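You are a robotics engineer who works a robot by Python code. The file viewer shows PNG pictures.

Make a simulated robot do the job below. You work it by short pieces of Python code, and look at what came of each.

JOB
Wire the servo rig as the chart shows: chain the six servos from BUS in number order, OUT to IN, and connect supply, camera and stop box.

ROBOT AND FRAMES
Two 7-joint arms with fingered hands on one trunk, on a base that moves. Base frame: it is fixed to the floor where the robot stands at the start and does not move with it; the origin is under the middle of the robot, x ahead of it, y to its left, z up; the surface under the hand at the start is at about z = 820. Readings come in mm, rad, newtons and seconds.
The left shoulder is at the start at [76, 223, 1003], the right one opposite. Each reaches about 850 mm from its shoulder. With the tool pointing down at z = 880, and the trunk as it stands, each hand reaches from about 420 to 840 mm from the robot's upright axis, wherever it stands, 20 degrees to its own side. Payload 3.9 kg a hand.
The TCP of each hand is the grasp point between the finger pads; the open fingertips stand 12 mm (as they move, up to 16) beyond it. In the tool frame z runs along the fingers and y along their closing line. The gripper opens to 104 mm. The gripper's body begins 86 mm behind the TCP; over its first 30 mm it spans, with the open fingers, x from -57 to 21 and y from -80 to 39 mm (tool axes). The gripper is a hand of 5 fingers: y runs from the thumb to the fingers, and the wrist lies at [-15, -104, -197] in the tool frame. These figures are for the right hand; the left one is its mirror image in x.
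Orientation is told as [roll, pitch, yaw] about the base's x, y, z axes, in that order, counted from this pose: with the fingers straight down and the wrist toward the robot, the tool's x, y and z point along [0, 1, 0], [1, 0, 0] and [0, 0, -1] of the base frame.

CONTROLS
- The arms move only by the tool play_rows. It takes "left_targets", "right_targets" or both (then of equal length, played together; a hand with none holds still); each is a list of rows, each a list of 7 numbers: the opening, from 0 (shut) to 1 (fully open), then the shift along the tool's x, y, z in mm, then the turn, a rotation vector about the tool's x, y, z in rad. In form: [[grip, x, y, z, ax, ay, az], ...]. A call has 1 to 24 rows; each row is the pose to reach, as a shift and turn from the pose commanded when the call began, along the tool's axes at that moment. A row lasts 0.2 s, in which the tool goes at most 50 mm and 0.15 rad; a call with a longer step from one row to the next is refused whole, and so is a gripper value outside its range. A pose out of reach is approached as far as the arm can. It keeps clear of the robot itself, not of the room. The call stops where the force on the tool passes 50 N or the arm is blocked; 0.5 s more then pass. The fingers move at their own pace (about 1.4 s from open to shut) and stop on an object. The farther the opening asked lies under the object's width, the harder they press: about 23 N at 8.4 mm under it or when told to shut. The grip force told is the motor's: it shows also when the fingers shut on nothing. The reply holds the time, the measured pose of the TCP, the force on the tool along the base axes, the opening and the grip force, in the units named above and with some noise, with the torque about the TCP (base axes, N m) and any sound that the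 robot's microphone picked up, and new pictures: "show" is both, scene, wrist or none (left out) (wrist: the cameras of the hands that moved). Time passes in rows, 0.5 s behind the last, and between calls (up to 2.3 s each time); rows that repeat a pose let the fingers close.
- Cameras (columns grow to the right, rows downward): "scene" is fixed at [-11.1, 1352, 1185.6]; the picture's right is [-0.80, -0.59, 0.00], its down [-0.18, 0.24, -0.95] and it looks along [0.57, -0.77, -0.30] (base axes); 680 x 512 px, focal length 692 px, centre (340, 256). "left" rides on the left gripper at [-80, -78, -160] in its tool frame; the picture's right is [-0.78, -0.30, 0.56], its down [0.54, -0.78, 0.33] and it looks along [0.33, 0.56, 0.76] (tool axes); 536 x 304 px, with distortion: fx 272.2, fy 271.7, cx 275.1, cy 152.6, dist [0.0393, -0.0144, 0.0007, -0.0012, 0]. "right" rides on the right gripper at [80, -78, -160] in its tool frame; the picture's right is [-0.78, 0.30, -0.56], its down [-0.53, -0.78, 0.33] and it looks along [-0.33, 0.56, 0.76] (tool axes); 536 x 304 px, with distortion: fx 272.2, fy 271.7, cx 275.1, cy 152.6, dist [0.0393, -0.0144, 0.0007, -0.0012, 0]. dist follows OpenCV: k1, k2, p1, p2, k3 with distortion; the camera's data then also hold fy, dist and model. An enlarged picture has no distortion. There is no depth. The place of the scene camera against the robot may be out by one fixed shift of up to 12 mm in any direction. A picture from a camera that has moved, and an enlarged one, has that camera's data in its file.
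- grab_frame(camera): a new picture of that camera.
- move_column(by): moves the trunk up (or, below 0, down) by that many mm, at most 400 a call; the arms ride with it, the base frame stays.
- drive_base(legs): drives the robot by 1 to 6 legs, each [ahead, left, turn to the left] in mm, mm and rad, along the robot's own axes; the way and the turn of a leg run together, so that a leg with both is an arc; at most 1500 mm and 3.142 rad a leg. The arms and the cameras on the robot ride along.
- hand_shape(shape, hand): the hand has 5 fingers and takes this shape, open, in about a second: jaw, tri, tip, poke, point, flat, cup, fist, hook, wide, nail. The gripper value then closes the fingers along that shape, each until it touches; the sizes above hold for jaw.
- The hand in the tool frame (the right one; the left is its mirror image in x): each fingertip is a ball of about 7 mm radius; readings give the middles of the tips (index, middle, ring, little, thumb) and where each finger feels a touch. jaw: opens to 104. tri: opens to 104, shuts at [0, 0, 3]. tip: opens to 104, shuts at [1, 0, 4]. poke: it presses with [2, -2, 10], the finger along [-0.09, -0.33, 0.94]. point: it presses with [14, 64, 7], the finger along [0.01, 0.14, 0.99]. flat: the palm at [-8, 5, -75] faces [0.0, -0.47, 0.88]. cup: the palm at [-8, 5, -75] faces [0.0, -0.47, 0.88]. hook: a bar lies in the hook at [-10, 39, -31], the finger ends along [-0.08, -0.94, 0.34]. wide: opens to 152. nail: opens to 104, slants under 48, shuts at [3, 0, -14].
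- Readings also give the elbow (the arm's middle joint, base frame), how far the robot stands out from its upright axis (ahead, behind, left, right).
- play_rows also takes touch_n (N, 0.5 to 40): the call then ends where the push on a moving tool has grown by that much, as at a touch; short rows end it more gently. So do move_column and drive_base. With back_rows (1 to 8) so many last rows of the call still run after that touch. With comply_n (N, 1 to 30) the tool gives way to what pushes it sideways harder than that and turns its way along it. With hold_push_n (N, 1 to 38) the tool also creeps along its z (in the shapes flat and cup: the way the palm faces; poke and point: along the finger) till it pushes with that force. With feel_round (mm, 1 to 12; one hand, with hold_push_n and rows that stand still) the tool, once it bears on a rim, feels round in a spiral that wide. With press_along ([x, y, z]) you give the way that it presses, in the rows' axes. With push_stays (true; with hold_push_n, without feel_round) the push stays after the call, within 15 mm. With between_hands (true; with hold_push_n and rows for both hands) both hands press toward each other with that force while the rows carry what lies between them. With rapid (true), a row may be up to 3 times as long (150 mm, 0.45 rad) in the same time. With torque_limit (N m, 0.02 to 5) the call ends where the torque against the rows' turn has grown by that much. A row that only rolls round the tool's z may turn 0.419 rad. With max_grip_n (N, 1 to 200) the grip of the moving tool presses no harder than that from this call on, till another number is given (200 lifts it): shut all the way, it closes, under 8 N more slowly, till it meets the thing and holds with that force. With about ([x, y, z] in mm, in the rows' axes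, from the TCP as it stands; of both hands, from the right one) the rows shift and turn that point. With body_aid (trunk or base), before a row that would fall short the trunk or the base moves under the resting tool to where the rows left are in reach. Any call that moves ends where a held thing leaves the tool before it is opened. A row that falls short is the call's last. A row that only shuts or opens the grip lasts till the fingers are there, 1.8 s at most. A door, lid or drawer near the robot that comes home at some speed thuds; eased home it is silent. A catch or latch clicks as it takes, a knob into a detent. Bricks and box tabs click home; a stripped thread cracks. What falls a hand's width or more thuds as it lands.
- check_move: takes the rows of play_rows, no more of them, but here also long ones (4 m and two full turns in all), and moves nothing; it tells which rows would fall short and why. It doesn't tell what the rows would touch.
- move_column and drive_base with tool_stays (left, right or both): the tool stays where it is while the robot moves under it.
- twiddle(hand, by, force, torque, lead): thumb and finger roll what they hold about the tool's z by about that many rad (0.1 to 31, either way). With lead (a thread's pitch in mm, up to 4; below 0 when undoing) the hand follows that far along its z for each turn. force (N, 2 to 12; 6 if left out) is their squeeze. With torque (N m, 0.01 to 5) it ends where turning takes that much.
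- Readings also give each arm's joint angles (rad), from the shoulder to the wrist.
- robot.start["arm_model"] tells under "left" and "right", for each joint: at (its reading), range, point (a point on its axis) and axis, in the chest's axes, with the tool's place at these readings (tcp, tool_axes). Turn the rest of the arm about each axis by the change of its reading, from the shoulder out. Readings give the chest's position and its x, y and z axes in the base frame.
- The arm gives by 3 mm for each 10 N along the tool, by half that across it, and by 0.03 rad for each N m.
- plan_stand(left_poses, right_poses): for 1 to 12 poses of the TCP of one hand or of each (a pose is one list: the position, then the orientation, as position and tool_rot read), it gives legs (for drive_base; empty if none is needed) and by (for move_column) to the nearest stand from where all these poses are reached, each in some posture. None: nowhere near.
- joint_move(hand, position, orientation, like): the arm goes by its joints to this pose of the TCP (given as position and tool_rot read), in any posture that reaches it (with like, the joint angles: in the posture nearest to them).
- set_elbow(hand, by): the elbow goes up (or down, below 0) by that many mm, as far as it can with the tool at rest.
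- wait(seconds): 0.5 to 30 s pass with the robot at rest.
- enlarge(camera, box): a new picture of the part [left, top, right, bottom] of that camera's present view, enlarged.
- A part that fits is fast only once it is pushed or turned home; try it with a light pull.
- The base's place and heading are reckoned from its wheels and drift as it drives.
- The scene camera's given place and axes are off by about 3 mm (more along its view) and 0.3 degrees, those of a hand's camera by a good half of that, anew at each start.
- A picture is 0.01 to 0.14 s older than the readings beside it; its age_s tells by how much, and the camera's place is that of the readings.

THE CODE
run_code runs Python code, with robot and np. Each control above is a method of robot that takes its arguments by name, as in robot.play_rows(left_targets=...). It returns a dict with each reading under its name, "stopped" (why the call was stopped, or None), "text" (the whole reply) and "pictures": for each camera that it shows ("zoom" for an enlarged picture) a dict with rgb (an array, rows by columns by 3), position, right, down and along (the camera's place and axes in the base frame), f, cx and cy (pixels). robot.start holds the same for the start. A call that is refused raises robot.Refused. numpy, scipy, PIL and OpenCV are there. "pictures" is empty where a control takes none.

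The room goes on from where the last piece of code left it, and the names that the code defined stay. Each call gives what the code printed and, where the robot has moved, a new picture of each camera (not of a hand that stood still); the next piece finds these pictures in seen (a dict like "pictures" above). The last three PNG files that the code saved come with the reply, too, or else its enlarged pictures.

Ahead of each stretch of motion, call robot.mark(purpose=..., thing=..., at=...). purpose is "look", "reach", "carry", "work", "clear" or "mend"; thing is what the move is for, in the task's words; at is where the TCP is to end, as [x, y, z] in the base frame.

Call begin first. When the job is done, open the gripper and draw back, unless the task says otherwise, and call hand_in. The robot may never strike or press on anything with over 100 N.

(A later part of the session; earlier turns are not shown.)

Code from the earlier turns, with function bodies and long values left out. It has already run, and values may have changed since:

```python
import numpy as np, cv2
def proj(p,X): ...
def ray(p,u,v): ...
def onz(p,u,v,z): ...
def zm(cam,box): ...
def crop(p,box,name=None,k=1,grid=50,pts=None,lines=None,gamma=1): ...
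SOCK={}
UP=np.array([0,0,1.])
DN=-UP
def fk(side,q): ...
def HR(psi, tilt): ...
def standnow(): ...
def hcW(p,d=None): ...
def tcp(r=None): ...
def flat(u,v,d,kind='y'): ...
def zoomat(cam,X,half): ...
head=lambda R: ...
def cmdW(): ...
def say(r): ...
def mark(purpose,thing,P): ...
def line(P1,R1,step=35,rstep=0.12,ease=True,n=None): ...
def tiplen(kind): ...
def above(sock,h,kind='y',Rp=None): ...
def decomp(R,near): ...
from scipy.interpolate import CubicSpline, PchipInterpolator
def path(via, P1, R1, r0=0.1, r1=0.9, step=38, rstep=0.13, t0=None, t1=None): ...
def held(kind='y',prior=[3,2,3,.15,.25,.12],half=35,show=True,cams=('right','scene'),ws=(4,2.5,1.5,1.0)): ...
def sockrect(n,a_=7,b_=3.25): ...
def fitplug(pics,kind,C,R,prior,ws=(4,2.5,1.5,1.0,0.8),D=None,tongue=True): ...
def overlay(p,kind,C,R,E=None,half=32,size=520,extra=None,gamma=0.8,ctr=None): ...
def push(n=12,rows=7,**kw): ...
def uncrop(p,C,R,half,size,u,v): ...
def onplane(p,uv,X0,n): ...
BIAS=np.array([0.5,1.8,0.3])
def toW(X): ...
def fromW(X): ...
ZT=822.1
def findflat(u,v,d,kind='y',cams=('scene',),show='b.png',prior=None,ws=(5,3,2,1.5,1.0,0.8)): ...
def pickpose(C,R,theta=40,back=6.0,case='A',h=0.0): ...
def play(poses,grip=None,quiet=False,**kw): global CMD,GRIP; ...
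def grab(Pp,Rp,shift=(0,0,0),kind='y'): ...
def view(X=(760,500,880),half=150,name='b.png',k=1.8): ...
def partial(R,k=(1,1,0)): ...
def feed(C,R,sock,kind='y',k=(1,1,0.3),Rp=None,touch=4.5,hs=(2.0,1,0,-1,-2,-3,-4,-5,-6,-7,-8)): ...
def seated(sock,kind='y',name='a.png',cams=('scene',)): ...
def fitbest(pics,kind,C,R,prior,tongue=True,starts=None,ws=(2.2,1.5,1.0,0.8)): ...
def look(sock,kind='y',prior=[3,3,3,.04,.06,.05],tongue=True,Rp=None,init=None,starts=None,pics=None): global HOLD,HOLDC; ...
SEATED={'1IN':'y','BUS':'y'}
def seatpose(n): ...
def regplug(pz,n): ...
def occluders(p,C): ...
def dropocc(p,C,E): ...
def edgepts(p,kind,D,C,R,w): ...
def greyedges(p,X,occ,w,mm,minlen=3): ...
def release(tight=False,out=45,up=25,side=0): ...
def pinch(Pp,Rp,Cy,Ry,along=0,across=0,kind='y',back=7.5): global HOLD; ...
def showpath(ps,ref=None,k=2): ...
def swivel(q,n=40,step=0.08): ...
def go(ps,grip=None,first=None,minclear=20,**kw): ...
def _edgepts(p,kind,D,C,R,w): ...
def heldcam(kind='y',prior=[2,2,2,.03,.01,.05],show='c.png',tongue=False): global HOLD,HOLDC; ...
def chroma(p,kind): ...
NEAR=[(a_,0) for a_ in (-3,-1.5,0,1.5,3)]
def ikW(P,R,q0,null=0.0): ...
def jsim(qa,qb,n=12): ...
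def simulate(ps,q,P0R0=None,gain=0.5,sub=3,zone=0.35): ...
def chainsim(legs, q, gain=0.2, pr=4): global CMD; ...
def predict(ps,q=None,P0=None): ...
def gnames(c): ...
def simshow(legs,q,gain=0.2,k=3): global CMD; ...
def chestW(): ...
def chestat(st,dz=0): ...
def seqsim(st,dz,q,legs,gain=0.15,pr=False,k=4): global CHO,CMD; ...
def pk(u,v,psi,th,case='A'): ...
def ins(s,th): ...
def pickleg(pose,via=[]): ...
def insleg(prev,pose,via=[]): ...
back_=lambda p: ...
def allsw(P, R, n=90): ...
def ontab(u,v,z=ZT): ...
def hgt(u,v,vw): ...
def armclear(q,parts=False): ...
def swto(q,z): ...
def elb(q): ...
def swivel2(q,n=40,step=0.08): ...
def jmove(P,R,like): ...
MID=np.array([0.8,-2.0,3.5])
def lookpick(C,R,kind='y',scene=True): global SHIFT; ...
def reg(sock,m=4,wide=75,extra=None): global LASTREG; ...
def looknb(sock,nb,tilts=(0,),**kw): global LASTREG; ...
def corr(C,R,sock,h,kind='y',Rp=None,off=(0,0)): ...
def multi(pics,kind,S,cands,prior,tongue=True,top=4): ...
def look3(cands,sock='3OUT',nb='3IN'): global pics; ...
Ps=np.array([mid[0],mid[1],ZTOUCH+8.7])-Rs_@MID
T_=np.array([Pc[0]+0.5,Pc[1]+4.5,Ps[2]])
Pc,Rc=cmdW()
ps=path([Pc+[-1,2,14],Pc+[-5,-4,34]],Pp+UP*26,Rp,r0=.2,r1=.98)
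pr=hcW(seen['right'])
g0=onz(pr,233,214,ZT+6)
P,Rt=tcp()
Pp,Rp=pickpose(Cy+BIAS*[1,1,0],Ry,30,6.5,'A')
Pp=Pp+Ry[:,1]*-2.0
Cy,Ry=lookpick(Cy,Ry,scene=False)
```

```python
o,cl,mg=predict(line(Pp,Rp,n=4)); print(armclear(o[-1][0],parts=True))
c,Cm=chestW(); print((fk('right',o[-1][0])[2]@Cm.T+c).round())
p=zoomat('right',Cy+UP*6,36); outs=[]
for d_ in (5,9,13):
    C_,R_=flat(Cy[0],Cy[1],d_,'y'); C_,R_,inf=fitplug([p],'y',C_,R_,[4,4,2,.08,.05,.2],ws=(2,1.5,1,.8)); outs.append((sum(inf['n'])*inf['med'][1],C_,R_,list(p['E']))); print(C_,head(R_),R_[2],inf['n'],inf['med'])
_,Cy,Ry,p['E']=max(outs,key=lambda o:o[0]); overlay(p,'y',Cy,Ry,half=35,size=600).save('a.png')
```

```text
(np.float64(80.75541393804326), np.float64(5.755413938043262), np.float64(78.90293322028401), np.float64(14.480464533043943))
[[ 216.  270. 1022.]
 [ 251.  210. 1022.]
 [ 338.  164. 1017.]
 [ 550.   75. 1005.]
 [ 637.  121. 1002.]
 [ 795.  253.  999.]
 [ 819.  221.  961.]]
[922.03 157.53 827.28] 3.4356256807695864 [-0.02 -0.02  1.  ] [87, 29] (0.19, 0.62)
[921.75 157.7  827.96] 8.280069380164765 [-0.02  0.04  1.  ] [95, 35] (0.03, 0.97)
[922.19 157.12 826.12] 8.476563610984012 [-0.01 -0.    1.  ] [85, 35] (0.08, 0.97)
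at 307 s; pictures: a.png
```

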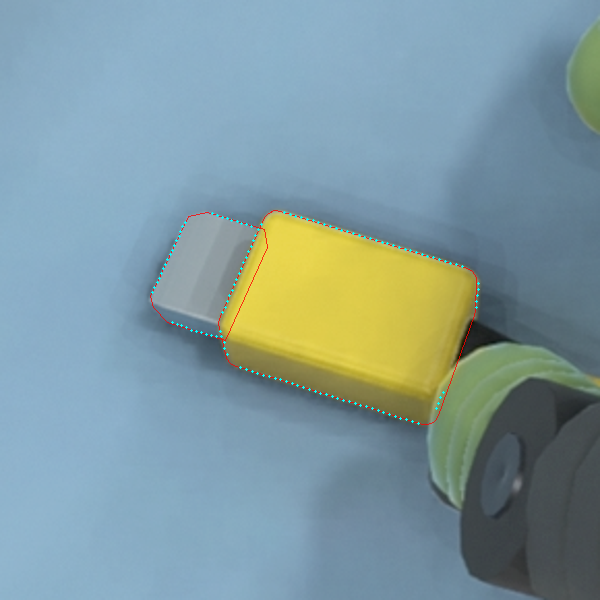

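```python
Cy,Ry=flat(921.8,157.6,8.3,'y')
Pp,Rp=pickpose(Cy+BIAS*[1,1,0],Ry,29,6.8,'A'); Pp=Pp+Ry[:,1]*-2.0
r=go(line(Pp+UP*14,Rp,n=4),minclear=10)
Cy,Ry=lookpick(Cy,Ry,scene=False)
```

```text
rows 4 arm clearance 21 joint margin 0.4 lowest elbow 1010 end q [ 1.71  1.05 -1.48  1.21  0.73 -1.57  2.29] [ 546.   65. 1010.]
t 308.4 stop: None | W [912.61 156.51 848.5 ] err [-0.29 -0.01 -0.02] [ 0.19 -0.14 -0.13] F [ 0.06 -0.13  0.7 ] w 25.9 g 0.1 q [1.702, 1.049, -1.468, 1.213, 0.728, -1.567, 2.288] elb [ 544.   64. 1009.]
    right joints allow a turn about the tool's z of : [1.047, -1.745]
    stops so far : 2
hand camera sees plug at [922.26 159.04 827.75] 6.1 [76, 0] (0.08, 0.99)
pinch point in plug axes by hand camera [-8.22 -1.14 17.79] heading error 2.1
at 308 s; pictures: scene, right, a.png
```

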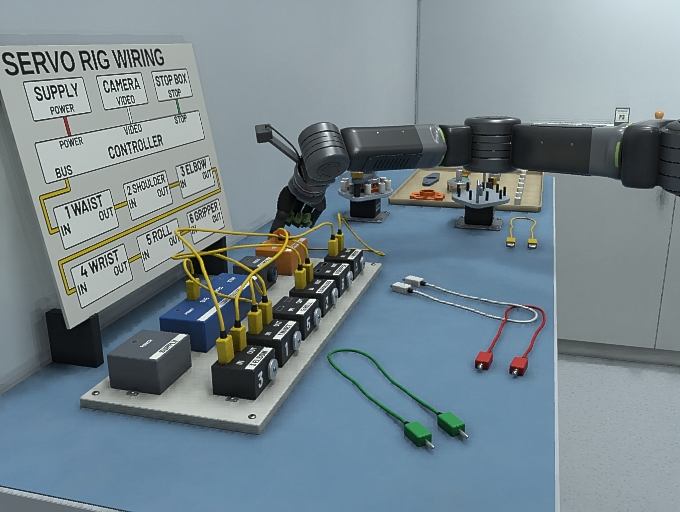

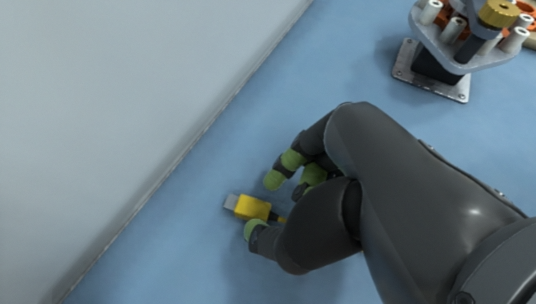

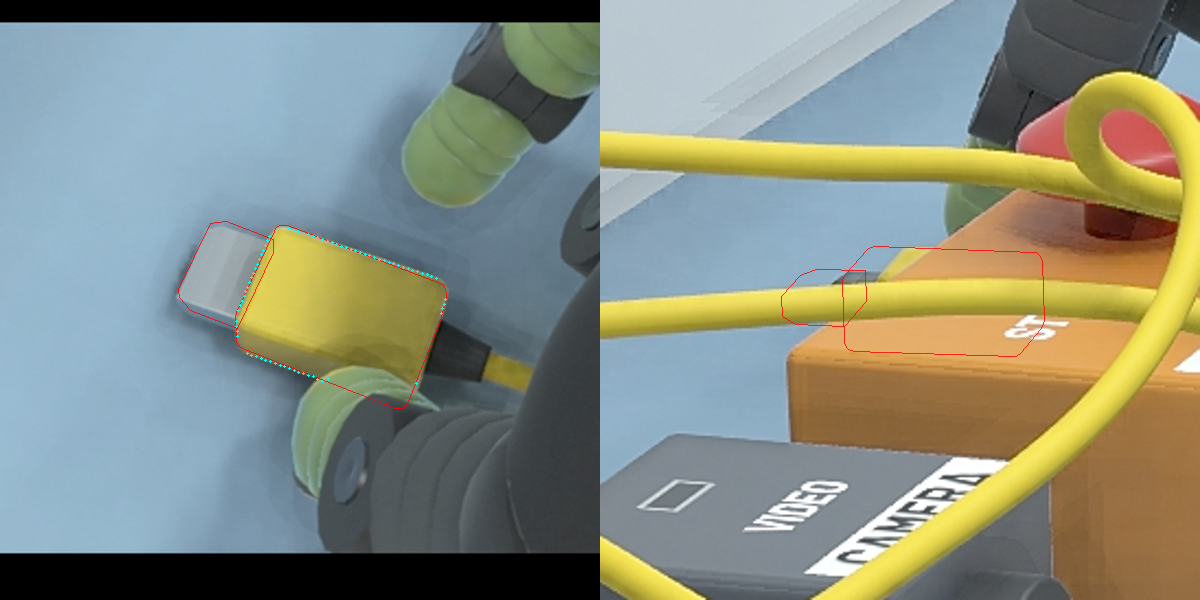

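```python
out=pinch(Pp,Rp,Cy,Ry,along=1.3,across=1.0,kind='y',back=6.8)
P,Rt=tcp(); P1,R1=above('5IN',14); print(P1,decomp(R1,80))
Pw,Rw=np.array([785,385,1035.]),HR(180,-42)
ps=path([P+[-8,-2,45],[855,170,960],[820,255,1025]],Pw,Rw,r0=.08,r1=.9,t0=.1,t1=.98)
o,cl,mg=predict(ps); print(len(ps),cl,mg,[int(e[2]) for q,e in o[::2]],o[-1][0]); showpath(ps,'4OUT',k=3)
for q,e in o[::3]: print(q,e.round(),np.round(armclear(q,parts=True)))
```

```text
t 311.2 stop: stopped in row 10 (right hand): the force on the tool changed by as much as was asked; the commanded pose now lies on the row's line, as far along as the tool got | W [914.23 157.72 832.  ] err [0.43 0.08 1.48] [0.02 0.24 0.33] F [ 0.91 -0.12  0.6 ] w 25.9 g 0.0 q [1.669, 1.044, -1.468, 1.203, 0.719, -1.539, 2.299] elb [ 545.   68. 1005.]
    right_touch : [None, None, None, None, [-5.8, -22.5, 10.8]]
    right joints allow a turn about the tool's z of : [1.047, -1.745]
    stops so far : 2
    stopped in row 10 (right hand) : the force on the tool changed by as much as was asked; the commanded pose now lies on the row's line, as far along as the tool got
touch height error -2.5
t 313.1 stop: None | W [914.35 157.46 831.9 ] err [ 0.12 -0.26 -0.1 ] [-0.22 -0.09  0.  ] F [-0.7  -1.02  0.1 ] w 13.7 g 10.0 q [1.669, 1.042, -1.468, 1.203, 0.719, -1.539, 2.299] elb [ 545.   68. 1005.]
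    right_mean force : [-0.07, 0.02, 0.9]
    right_touch : [[1.6, 8.6, 3.7], None, None, None, [0.1, -7.9, 3.2]]
    right joints allow a turn about the tool's z of : [1.047, -1.745]
    stops so far : 2
[0.9, 12.7, 4.2] [0.6, -12.7, 3.1]
held (hand cam) [ 6.56 -0.12  9.41] [178.77 -29.05   2.62] [73, 0] (0.1, 0.92)
[746.58 533.14 913.59] (np.float64(180.04174282088798), np.float64(-60.94328147898105), array([ 0.02,  0.  , -0.03]))
28 26.74636767549066 0.4254984186800381 [1010, 1025, 1034, 1040, 1045, 1051, 1057, 1062, 1067, 1068, 1066, 1063, 1058, 1056] [ 1.97  1.11 -1.28  1.67  1.46 -1.12 -0.69]
28 every row is in reach
[912. 156. 853.] [ 9. 29.] cam [ 893.  233. 1032.] wrist [ 789.  243. 1018.] 207
[891. 158. 909.] [27. 23.] cam [ 864.  232. 1087.] wrist [ 762.  209. 1084.] 184
[867. 164. 942.] [48. 16.] cam [ 831.  242. 1118.] wrist [ 744.  183. 1128.] 166
[851. 173. 967.] [69.  8.] cam [ 799.  254. 1136.] wrist [ 739.  171. 1159.] 158
[841. 191. 990.] [90.  0.] cam [ 763.  271. 1150.] wrist [ 736.  176. 1186.] 152
[ 831.  218. 1010.] [111.  -8.] cam [ 723.  285. 1158.] wrist [ 730.  193. 1207.] 147
[ 822.  248. 1023.] [131. -16.] cam [ 684.  288. 1155.] wrist [ 718.  209. 1217.] 144
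[ 812.  278. 1028.] [152. -25.] cam [ 653.  276. 1141.] wrist [ 703.  219. 1214.] 141
[ 801.  319. 1032.] [172. -34.] cam [ 636.  264. 1122.] wrist [ 690.  230. 1205.] 146
[ 785.  385. 1035.] [180. -42.] cam [ 618.  307. 1100.] wrist [ 664.  281. 1191.] 175
[ 1.71  1.05 -1.46  1.22  0.72 -1.58  2.27] [ 545.   64. 1011.] [102.  27. 110.  37.]
[ 1.82  1.18 -1.42  1.36  0.82 -1.55  1.88] [ 525.   29. 1030.] [147. 131. 132.  88.]
[ 1.9   1.24 -1.39  1.41  0.96 -1.52  1.44] [ 512.   11. 1041.] [154. 425. 148.  87.]
[ 1.96  1.25 -1.37  1.39  1.07 -1.5   1.02] [ 509.    9. 1048.] [159. 425. 153.  92.]
[ 2.02  1.21 -1.35  1.37  1.17 -1.5   0.62] [ 514.   17. 1057.] [163. 425. 155. 103.]
[ 2.05  1.17 -1.34  1.37  1.25 -1.49  0.27] [ 520.   27. 1065.] [167. 425. 162. 114.]
[ 2.06  1.15 -1.32  1.41  1.33 -1.45 -0.06] [ 523.   32. 1068.] [169. 222. 174. 119.]
[ 2.04  1.16 -1.3   1.48  1.42 -1.36 -0.37] [ 521.   29. 1065.] [167. 221. 190. 114.]
[ 2.    1.17 -1.27  1.56  1.53 -1.24 -0.69] [ 521.   26. 1059.] [164. 215. 205. 108.]
[ 1.97  1.11 -1.28  1.67  1.46 -1.12 -0.69] [ 532.   43. 1058.] [163. 207. 231. 116.]
at 313 s; pictures: scene, right, c.png
```

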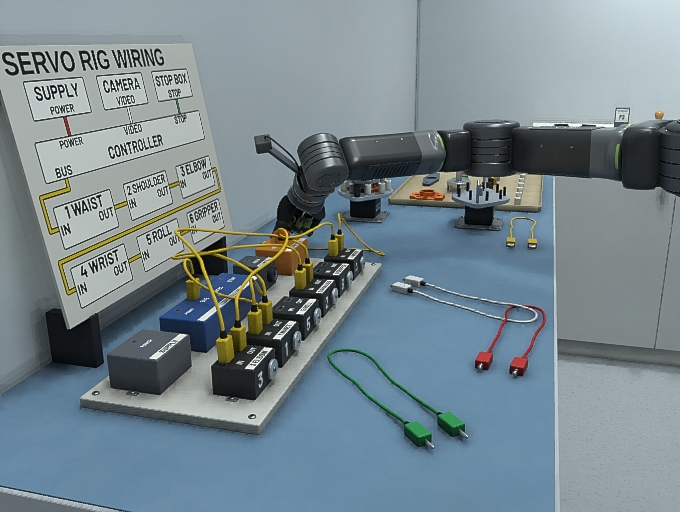

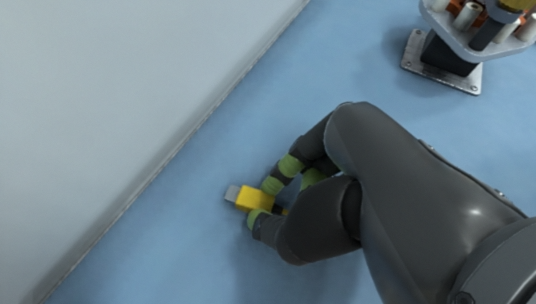

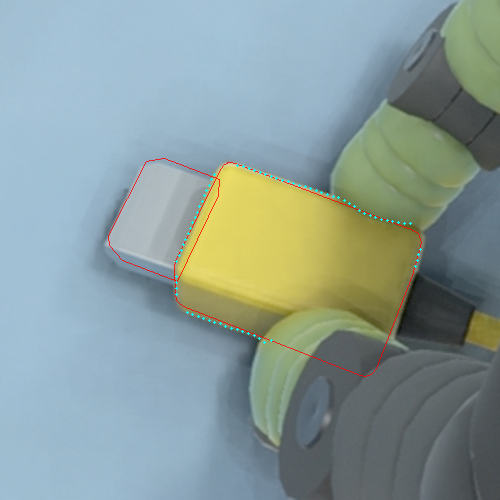

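```python
mark('carry','fifth yellow cable, plug to servo 5 IN',P1)
r=go(ps,first=14)
view((780,450,940),200,'b.png')
ph=hcW(zm('right',[130,0,430,170])); crop(ph,[0,0,536,304],'a.png',k=2.4,grid=50)
```

```text
rows 28 arm clearance 27 joint margin 0.43 lowest elbow 1011 end q [ 1.97  1.11 -1.28  1.67  1.46 -1.12 -0.69] [ 532.   43. 1058.]
t 316.5 stop: None | W [837.02 199.5  997.3 ] err [-0.49 -0.24  0.43] [ 0.15 -0.08 -0.17] F [0.83 0.23 0.6 ] w 13.8 g 10.1 q [2.047, 1.199, -1.363, 1.363, 1.201, -1.496, 0.503] elb [ 515.   19. 1061.]
    right_touch : [[0.8, 8.0, 3.8], None, None, None, [0.4, -7.7, 3.6]]
    right joints allow a turn about the tool's z of : [1.92, -1.396]
    stops so far : 2
t 319.9 stop: None | W [ 785.24  386.34 1036.1 ] err [0.24 1.34 1.1 ] [-0.17  0.    0.06] F [ 0.4   0.49 -1.1 ] w 13.7 g 10.5 q [1.981, 1.112, -1.281, 1.663, 1.463, -1.124, -0.698] elb [ 531.   45. 1060.]
    right_touch : [[1.1, 9.3, 4.2], None, None, None, [0.8, -7.2, 2.4]]
    right joints allow a turn about the tool's z of : [2.094, -2.618]
    stops so far : 2
at 320 s; pictures: scene, right, b.png, a.png
```

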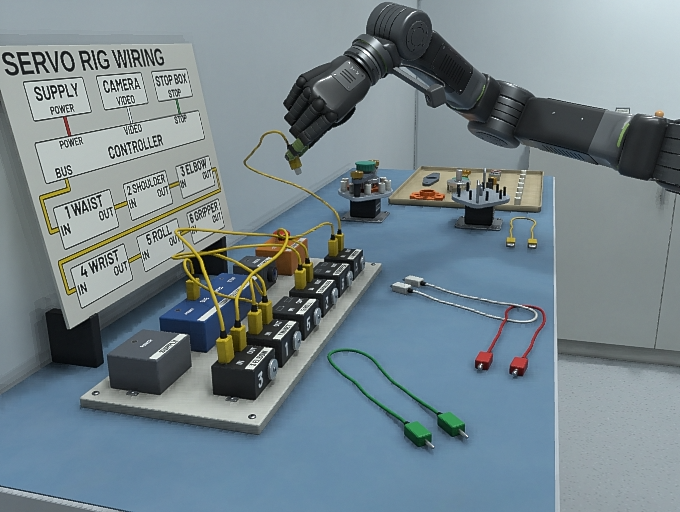

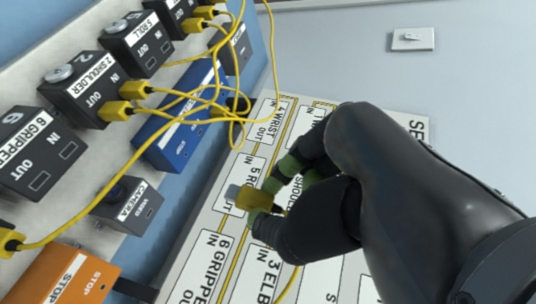

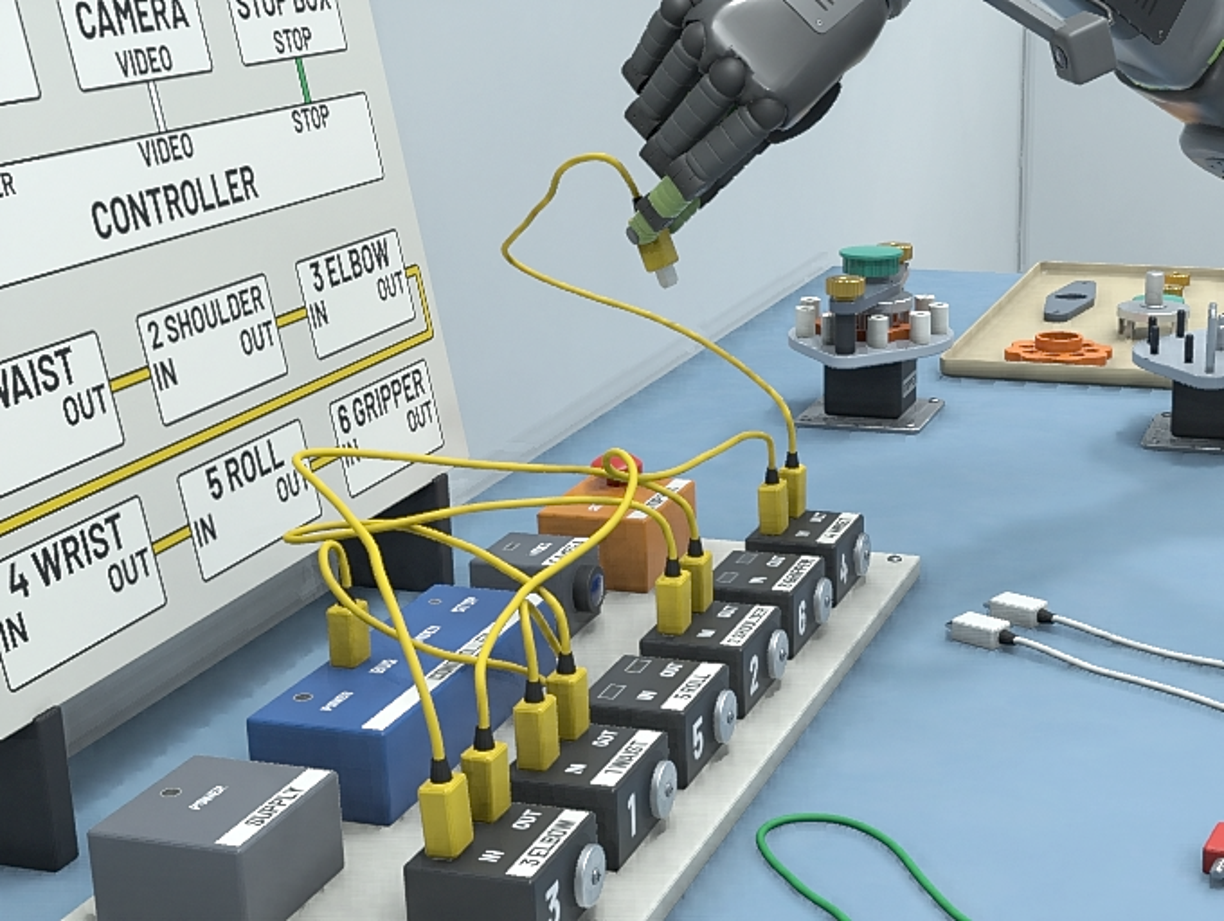

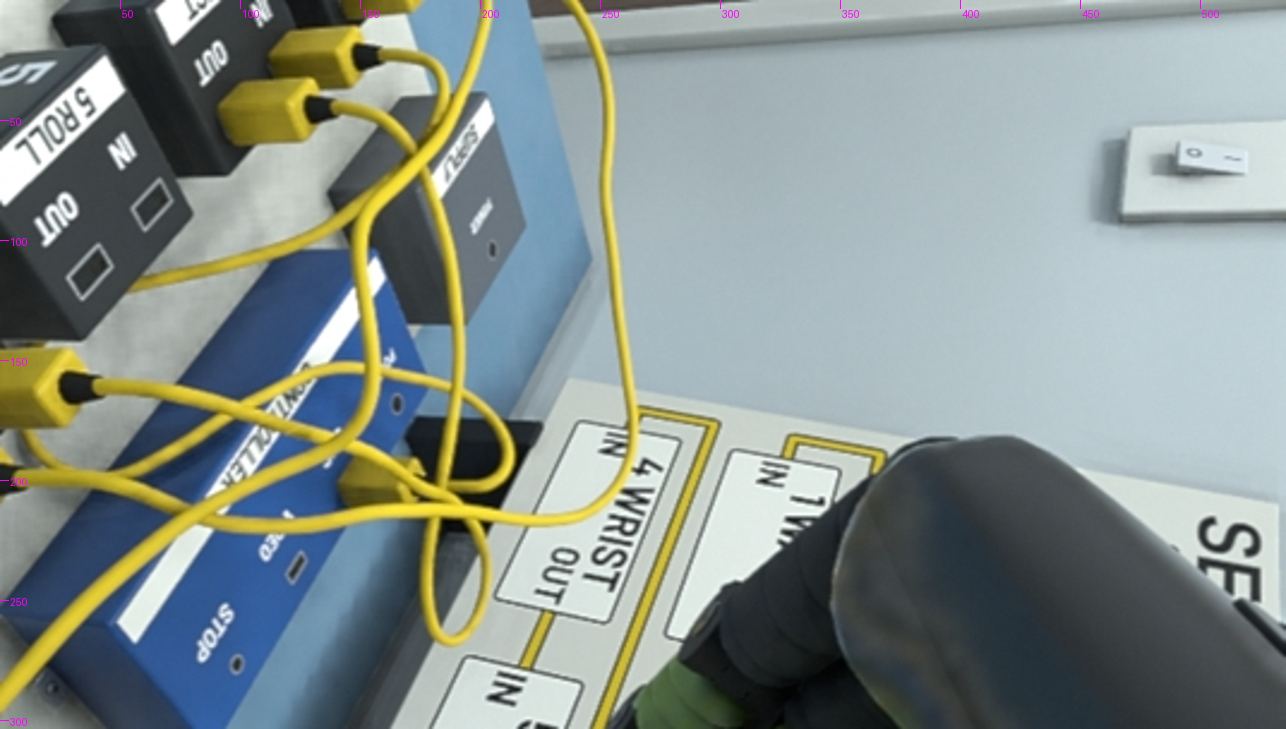

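```python
pw=zoomat('scene',np.array([780,450,940.]),200); praw=hcW(seen['right'])
def dens(L,n):
    L=np.array(L,float); d=np.r_[0,np.cumsum(np.linalg.norm(np.diff(L,axis=0),axis=1))]; return PchipInterpolator(d,L)(np.linspace(0,d[-1],n))
def tri2(pa,A,pb,B,n=120):
    ra=np.array([ray(pa,*x) for x in dens(A,n)]); rb=np.array(B); ra/=np.linalg.norm(ra,axis=1)[:,None]; rb=rb/np.linalg.norm(rb,axis=1)[:,None]
    oa,ob=pa['position'],pb['position']; w=oa-ob; b=ra@rb.T; d=(ra@w)[:,None]; e=(rb@w)[None,:]; den=1-b*b
    s=(b*e-d)/den; t=(e-b*d)/den; XA=oa+s[...,None]*ra[:,None]; XB=ob+t[...,None]*rb[None]; D=np.linalg.norm(XA-XB,axis=2)
    Cst=np.full(D.shape,1e9); Cst[0,0]=D[0,0]; bk=np.zeros(D.shape,int)
    for i in range(D.shape[0]):
        for j in range(D.shape[1]):
            if i or j:
                c_=[Cst[i-1,j-1] if i and j else 1e9,Cst[i-1,j]+.7 if i else 1e9,Cst[i,j-1]+.7 if j else 1e9]; bk[i,j]=int(np.argmin(c_)); Cst[i,j]=min(c_)+D[i,j]
    i,j=D.shape[0]-1,D.shape[1]-1; out=[]
    while i or j:
        out.append(np.r_[(XA[i,j]+XB[i,j])/2,D[i,j]]); k=bk[i,j]; i-=k!=2; j-=k!=1
    return np.array(out[::-1])
def rays(p,L,n=120): return [ray(p,*x) for x in dens(L,n)]
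sc_=lambda L:np.array(L)/1.8; hd_=lambda L:np.array(L)/2.4
toraw=lambda L:[tuple(proj(praw,ph['position']+200*ray(ph,*x))[0]) for x in hd_(L)]
CAB={}
CAB['C4']=tri2(pw,sc_([(483,670),(500,625),(540,585),(590,550),(620,510),(635,480),(630,457),(617,451),(607,460),(612,475),(640,480),(680,470),(720,450),(752,435),(770,445),(772,470)]),praw,rays(praw,toraw([(487,10),(478,60),(450,120),(410,170),(370,205),(360,260),(370,340),(368,410),(340,445),(270,475),(190,520),(100,595),(0,700)])+[(100,197),(70,225),(38,244),(22,247)]))
CAB['C3']=tri2(pw,sc_([(405,630),(380,570),(365,535),(330,497),(297,465),(305,452),(360,455),(450,463),(550,467),(610,472),(660,490),(690,515),(696,540)]),ph,rays(ph,hd_([(572,0),(595,45),(608,120),(607,220),(620,330),(632,420),(625,480),(595,512),(550,521),(450,511),(370,515),(280,527),(200,518),(130,488),(70,477),(25,477)])))
CAB['C2']=tri2(pw,sc_([(566,655),(560,620),(530,585),(470,550),(420,530),(380,522),(320,527),(288,535),(295,541),(340,537),(420,520),(500,505),(580,498),(630,503),(662,525),(674,560)]),ph,rays(ph,hd_([(335,107),(385,120),(420,160),(445,230),(458,320),(455,400),(440,490),(428,570),(432,625),(452,640),(475,620),(487,570),(475,520),(420,480),(350,445),(270,415),(190,392),(95,385)])))
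for k,X in CAB.items(): print(k,'length',round(np.linalg.norm(np.diff(X[::4,:3],axis=0),axis=1).sum())); print([tuple(int(v) for v in x) for x in X[::9]])
```

```text
C4 length 379
[(756, 642, 920, 3), (755, 628, 927, 0), (764, 589, 926, 3), (765, 555, 923, 0), (758, 541, 929, 2), (751, 530, 938, 1), (747, 513, 946, 0), (757, 490, 955, 0), (772, 472, 951, 2), (773, 454, 934, 0), (768, 429, 928, 0), (763, 405, 926, 0), (763, 384, 924, 0), (762, 365, 923, 0), (760, 347, 923, 0), (756, 332, 923, 0), (754, 320, 920, 0), (751, 312, 909, 0)]
C3 length 346
[(770, 668, 939, 1), (785, 652, 949, 0), (801, 631, 954, 0), (817, 611, 957, 0), (837, 595, 961, 0), (858, 580, 967, 0), (869, 555, 966, 1), (860, 533, 959, 0), (846, 518, 954, 0), (830, 505, 950, 1), (816, 491, 947, 0), (801, 474, 942, 0), (787, 456, 937, 0), (772, 443, 931, 0), (758, 437, 922, 0), (751, 431, 911, 0)]
C2 length 389
[(752, 577, 903, 1), (760, 576, 922, 0), (780, 569, 930, 0), (799, 558, 932, 0), (819, 543, 931, 0), (837, 527, 928, 0), (855, 509, 923, 0), (885, 504, 919, 0), (895, 527, 921, 0), (869, 537, 924, 0), (848, 527, 927, 1), (829, 514, 930, 0), (810, 501, 933, 0), (790, 488, 933, 0), (769, 474, 930, 0), (755, 464, 920, 1), (750, 459, 904, 0)]
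at 320 s; pictures: 1024_zoom.png
```

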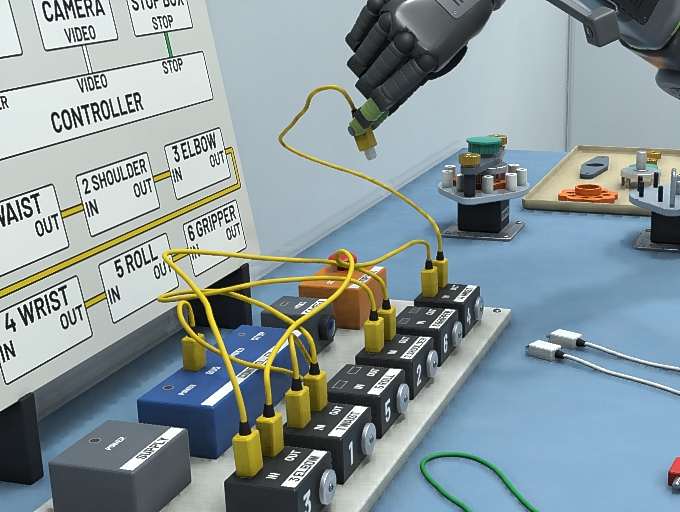

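```python
heldcam('y',prior=[2,2,2,.03,.03,.08],tongue=True); P1,R1=above('5IN',13); P1=P1+[0,2,0]; print(P1,decomp(R1,80))
ps=path([[738,470,1022],[700,520,968],[712,533,924]],P1,R1,r0=.05,r1=.7); 
r=go(ps)
LASTREG=np.array([-1,-2.5,1,0,0,0])
if r is not None and r['stopped'] is None: C,R,pics,inf=look('5IN',prior=[3,3,3,.02,.06,.06])
```

```text
held (hand cam) [5.58 0.82 8.89] [178.96 -29.03   2.06] [72, 33] (0.06, 0.92)
[746.55 534.08 911.52] (np.float64(179.95955006989647), np.float64(-60.96534353684457), array([ 0.02,  0.  , -0.03]))
rows 9 arm clearance 85 joint margin 0.45 lowest elbow 1011 end q [ 1.74  0.84 -1.5   1.91  0.53 -0.99 -0.07] [ 569.  128. 1011.]
t 323.1 stop: None | W [746.95 535.17 912.  ] err [0.4  1.09 0.48] [-0.03  0.33 -0.2 ] F [0.38 1.03 0.4 ] w 13.6 g 10.2 q [1.714, 0.84, -1.485, 1.901, 0.524, -0.986, -0.072] elb [ 567.  131. 1010.]
    right_touch : [[1.0, 9.3, 4.1], None, None, None, [1.3, -6.9, 2.9]]
    right joints allow a turn about the tool's z of : [4.014, -3.491]
    stops so far : 2
reg ['t1IN', 't1OUT', 't5IN', 't5OUT', 'tVID', 'l5', 't5IN', 's5OUT', 't5OUT', 'l5'] [ 0.03 -2.97  0.72  0.77  3.09 -1.98] 0.07
  score 155 tip [-3.05 -4.21 13.46] turn [ 0.76 -2.46  0.6 ] [68, 48, 34, 19] (0.07, 0.92)
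  score 155 tip [-3.05 -4.21 13.45] turn [ 0.76 -2.48  0.58] [68, 48, 34, 19] (0.07, 0.92)
  score 155 tip [-3.03 -4.2  13.46] turn [ 0.71 -2.37  0.53] [68, 48, 34, 20] (0.07, 0.91)
held [ 6.99 -6.18  6.88] [179.77 -26.91   1.2 ]
at 323 s; pictures: scene, right, c.png, a.png
```

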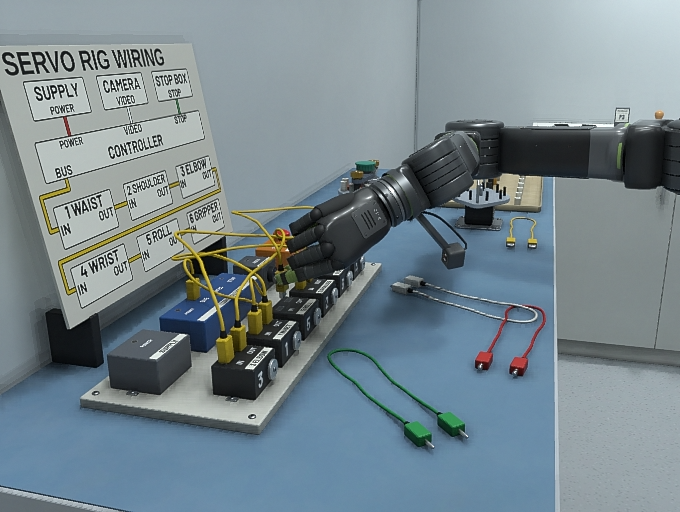

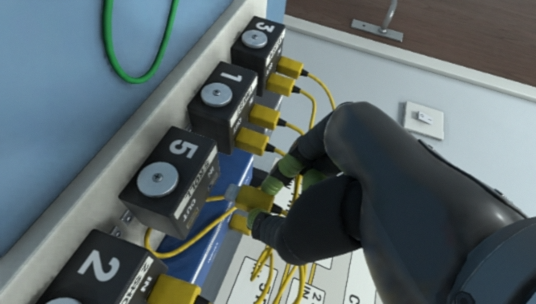

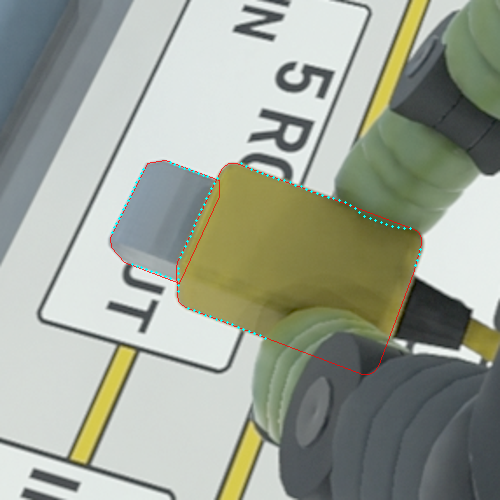

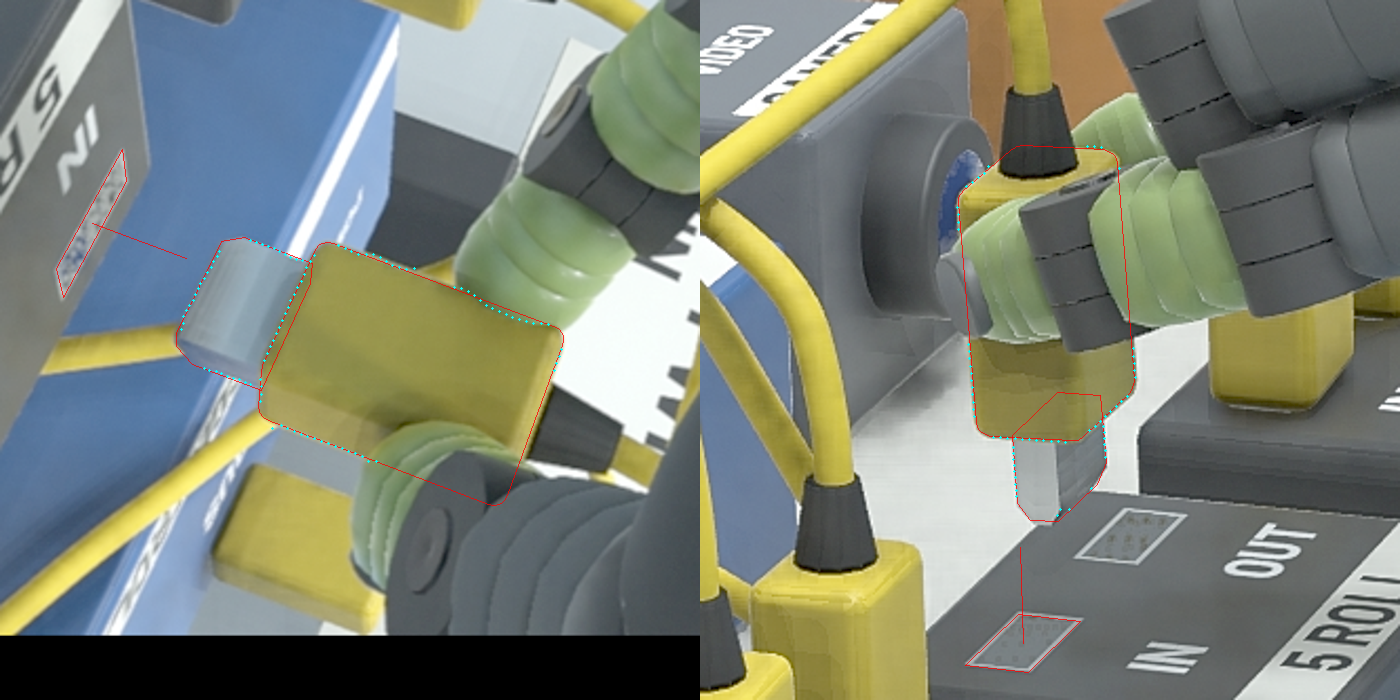

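```python
Pn,Rn=corr(C,R,'5IN',3.0,Rp=partial(R,(1,.9,.4)))
mark('work','fifth yellow cable, plug into servo 5 IN',Pn-UP*12)
r=go(line(Pn,Rn,n=5))
C,R,pics,inf=look('5IN',starts=NEAR,prior=[3,3,3,.02,.04,.04])
```

```text
rows 5 arm clearance 74 joint margin 0.61 lowest elbow 1000 end q [ 1.68  0.83 -1.49  1.9   0.43 -0.97 -0.04] [ 568.  130. 1000.]
t 325.0 stop: None | W [749.36 538.23 899.9 ] err [ 0.58 -0.74 -1.64] [-0.02 -0.3  -0.01] F [-0.36 -0.4  -0.5 ] w 13.6 g 10.5 q [1.665, 0.833, -1.489, 1.901, 0.415, -0.967, -0.031] elb [ 568.  131. 1000.]
    right_touch : [[1.7, 8.9, 3.6], None, None, None, [0.4, -6.6, 2.9]]
    right joints allow a turn about the tool's z of : [4.014, -3.665]
    stops so far : 2
reg ['t1IN', 't5IN', 't5OUT', 't5IN', 't5OUT', 'l5'] [-0.82 -2.85  0.39  0.16  0.02 -0.42] 0.06
  score 144 tip [0.92 0.2  2.2 ] turn [-0.28  0.77  0.58] [66, 47, 34, 21] (0.09, 0.86)
  score 143 tip [0.83 0.13 2.21] turn [-0.02  0.67  0.81] [66, 47, 34, 21] (0.07, 0.85)
  score 143 tip [0.82 0.13 2.2 ] turn [-0.05  0.58  0.76] [66, 47, 34, 21] (0.08, 0.85)
held [ 6.28 -5.36  6.42] [179.83 -27.62   1.54]
at 325 s; pictures: scene, right, a.png
```

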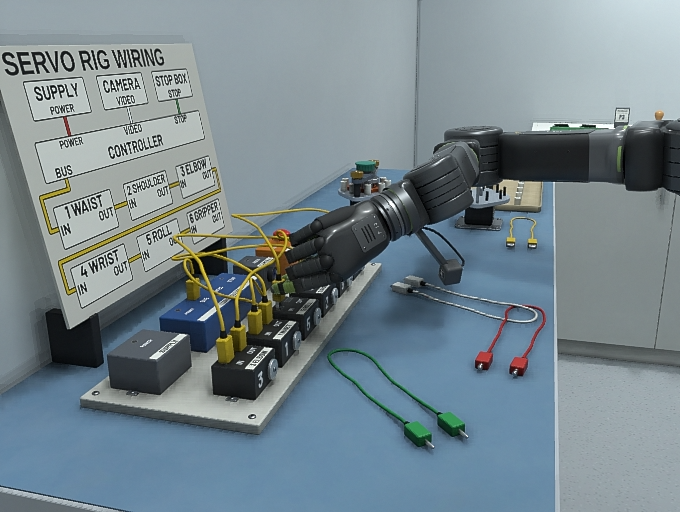

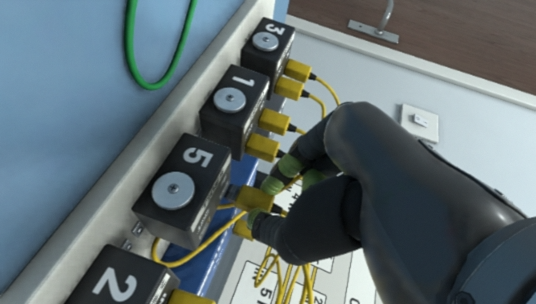

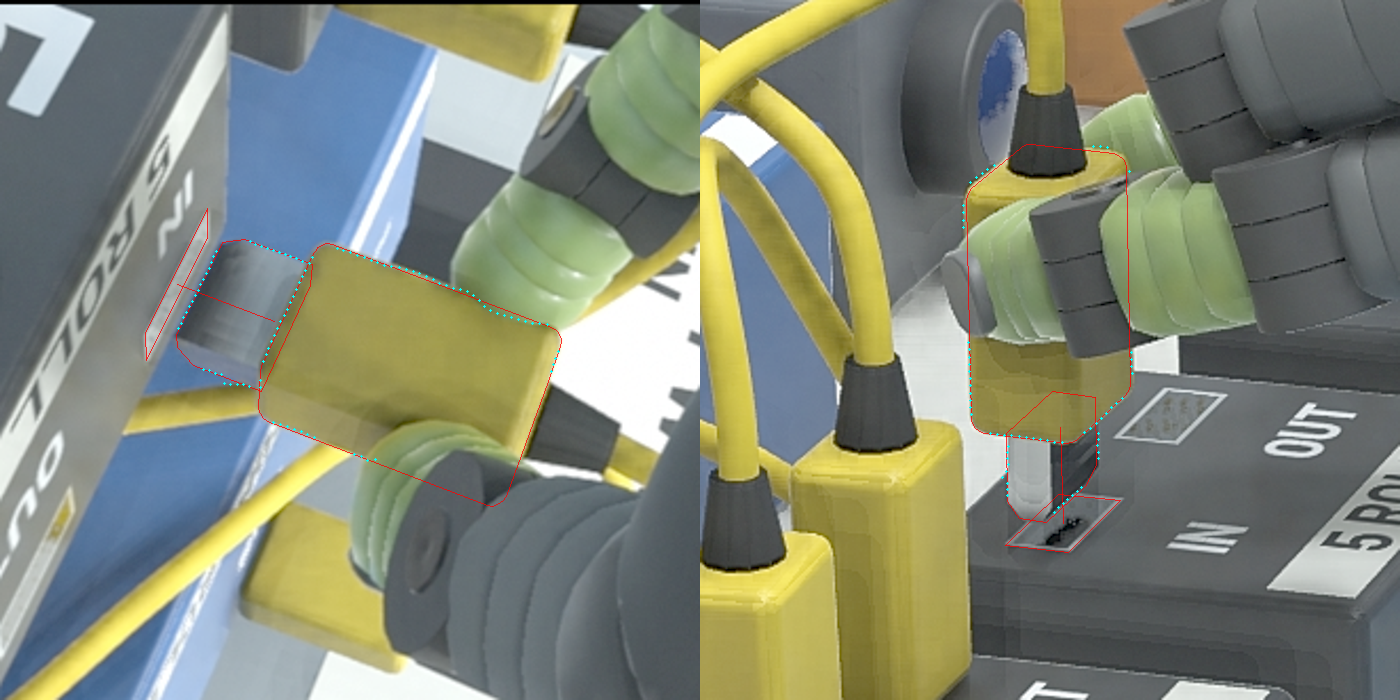

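```python
d=feed(C,R,'5IN',k=(.7,.5,.3))
if d<-1.7:
    r=push(13,rows=9); g,_=seated('5IN',cams=('scene','right'))
else: view(SOCK['5IN']+UP*15,40,k=1.5)
```

```text
t 327.9 stop: stopped in row 11 (right hand): the force on the tool changed by as much as was asked; the commanded pose now lies on the row's line, as far along as the tool got | W [747.89 538.87 893.7 ] err [-0.73  0.75  4.  ] [-0.09 -0.27  0.05] F [-0.01  0.54  1.5 ] w 11.8 g 23.0 q [1.653, 0.831, -1.489, 1.901, 0.408, -0.965, -0.028] elb [565. 133. 996.]
    right_touch : [[0.0, 9.3, 4.0], None, None, None, [0.1, -5.9, 1.8]]
    right joints allow a turn about the tool's z of : [4.014, -3.665]
    stops so far : 2
    stopped in row 11 (right hand) : the force on the tool changed by as much as was asked; the commanded pose now lies on the row's line, as far along as the tool got
depth by arm -4.0
t 329.8 stop: None | W [746.49 539.71 890.1 ] err [-1.4   0.83 -3.6 ] [ 0.57 -0.51  0.07] F [-1.88  1.55 11.8 ] w 12.8 g 23.3 q [1.63, 0.833, -1.485, 1.902, 0.372, -0.953, -0.014] elb [567. 130. 991.]
    right_mean force : [-1.4, 0.78, 8.22]
    right_touch : [[-0.8, 10.1, 3.1], None, None, None, [-0.2, -6.0, 2.2]]
    right joints allow a turn about the tool's z of : [4.014, -3.665]
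    stops so far : 2
5IN gap 3.15 [27, 0] (0.31, 0.48)
at 330 s; pictures: scene, right, a.png
```

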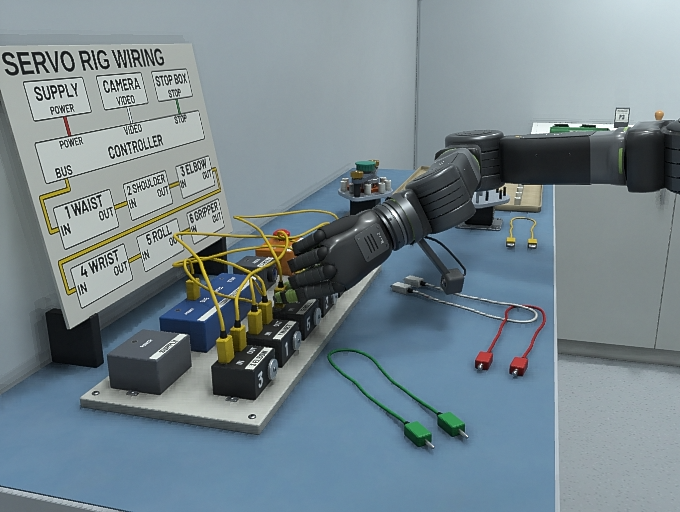

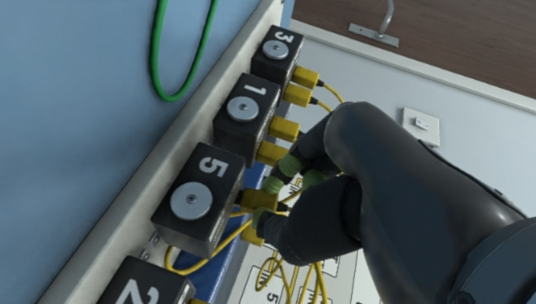

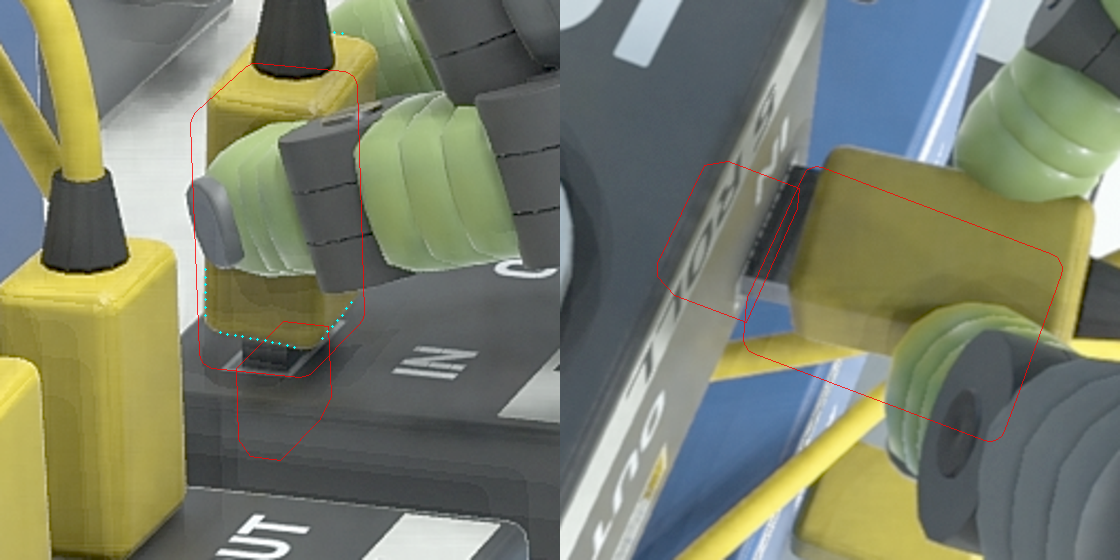

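```python
Pc,Rc=cmdW()
r=play([(Pc+np.array([1.4,0,0])*s,Rc) for s in (.5,1,1,1,1,1,1)],hold_push_n=15,press_along=[float(v) for v in Rc.T@DN])
g,_=seated('5IN',cams=('scene','right'))
```

```text
t 331.4 stop: None | W [747.95 538.74 885.2 ] err [ 0.06 -0.96 -4.9 ] [ 0.06  0.   -0.11] F [-0.82  0.09 15.7 ] w 13.1 g 22.5 q [1.62, 0.833, -1.485, 1.895, 0.36, -0.948, -0.01] elb [563. 130. 991.]
    right_mean force : [-1.34, -0.73, 12.7]
    right_touch : [[0.1, 10.1, 3.1], None, None, None, [-0.2, -6.1, 2.5]]
    right joints allow a turn about the tool's z of : [4.014, -3.665]
    heard : snap
    stops so far : 2
5IN gap 0.13 [38, 0] (0.21, 0.66)
at 331 s; pictures: scene, right, a.png
```

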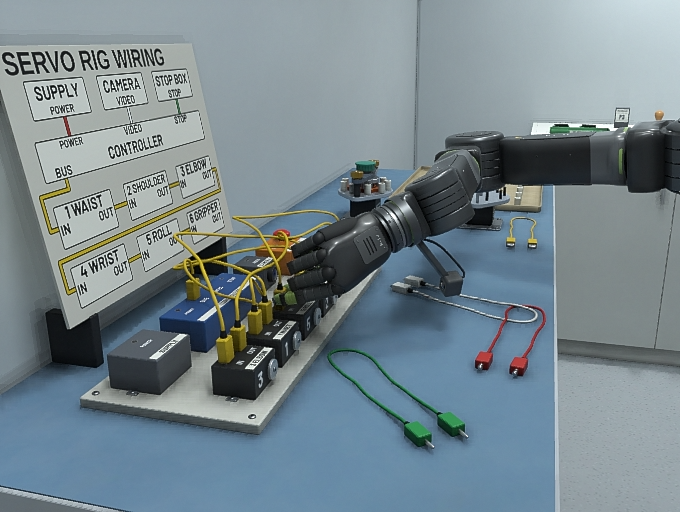

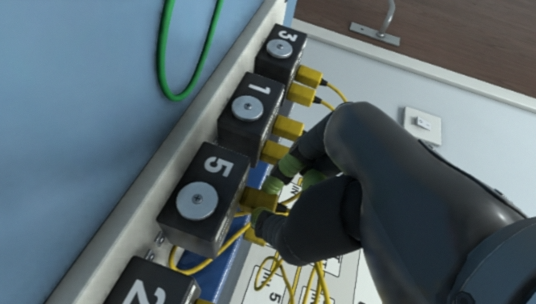

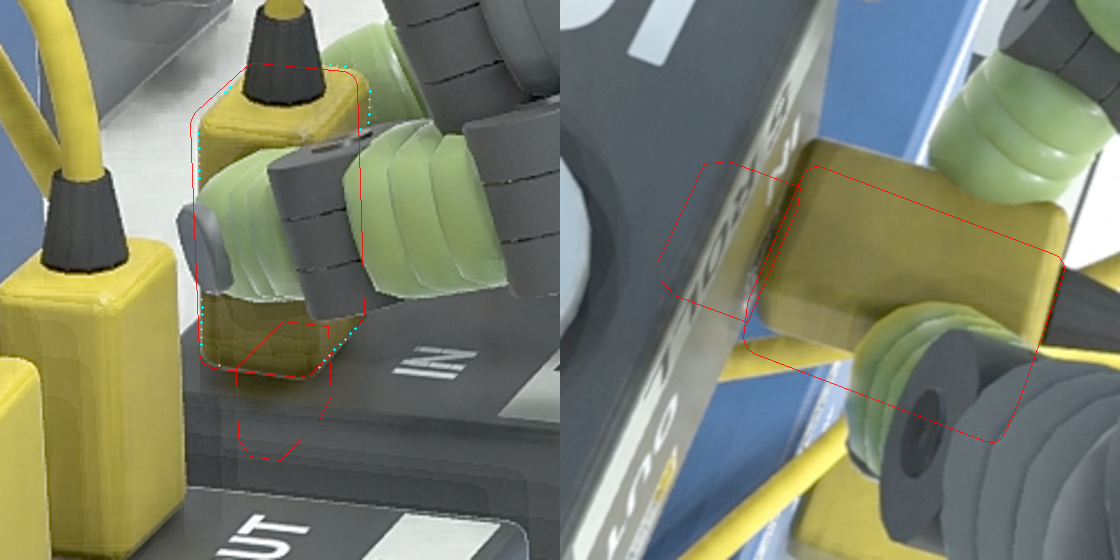

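```python
import inspect
SEATED['5IN']='y'
rl=release(False,out=60,up=45)
mark('clear','yellow cable 4 OUT to 5 IN',rl[-1][0])
r=go(rl,grip=0.22)
say(r) if r else None
print(tcp()[0], standnow())
```

```text
rows 6 arm clearance 71 joint margin 0.42 lowest elbow 994 end q [ 1.72  0.82 -1.44  2.1   0.46 -1.18  0.01] [ 567.  135. 1014.]
t 333.1 stop: None | W [685.84 538.51 929.1 ] err [ 0.24 -0.23 -8.95] [-0.4   0.69  0.05] F [-0.17 -0.47 -0.6 ] w 23.8 g 0.1 q [1.698, 0.819, -1.436, 2.098, 0.456, -1.183, 0.005] elb [ 566.  134. 1007.]
    right joints allow a turn about the tool's z of : [3.142, -3.84]
    stops so far : 2
t 333.1 stop: None | W [685.84 538.51 929.1 ] err [0. 0. 0.] [0. 0. 0.] F [-0.17 -0.47 -0.6 ] w 23.8 g 0.1 q [1.698, 0.819, -1.436, 2.098, 0.456, -1.183, 0.005] elb [ 566.  134. 1007.]
    right joints allow a turn about the tool's z of : [3.142, -3.84]
    stops so far : 2
[685.84 538.51 929.1 ] (np.float64(82.61371250100018), np.float64(367.6143012816586), np.float64(30.70676486907786))
at 333 s; pictures: scene, right
```

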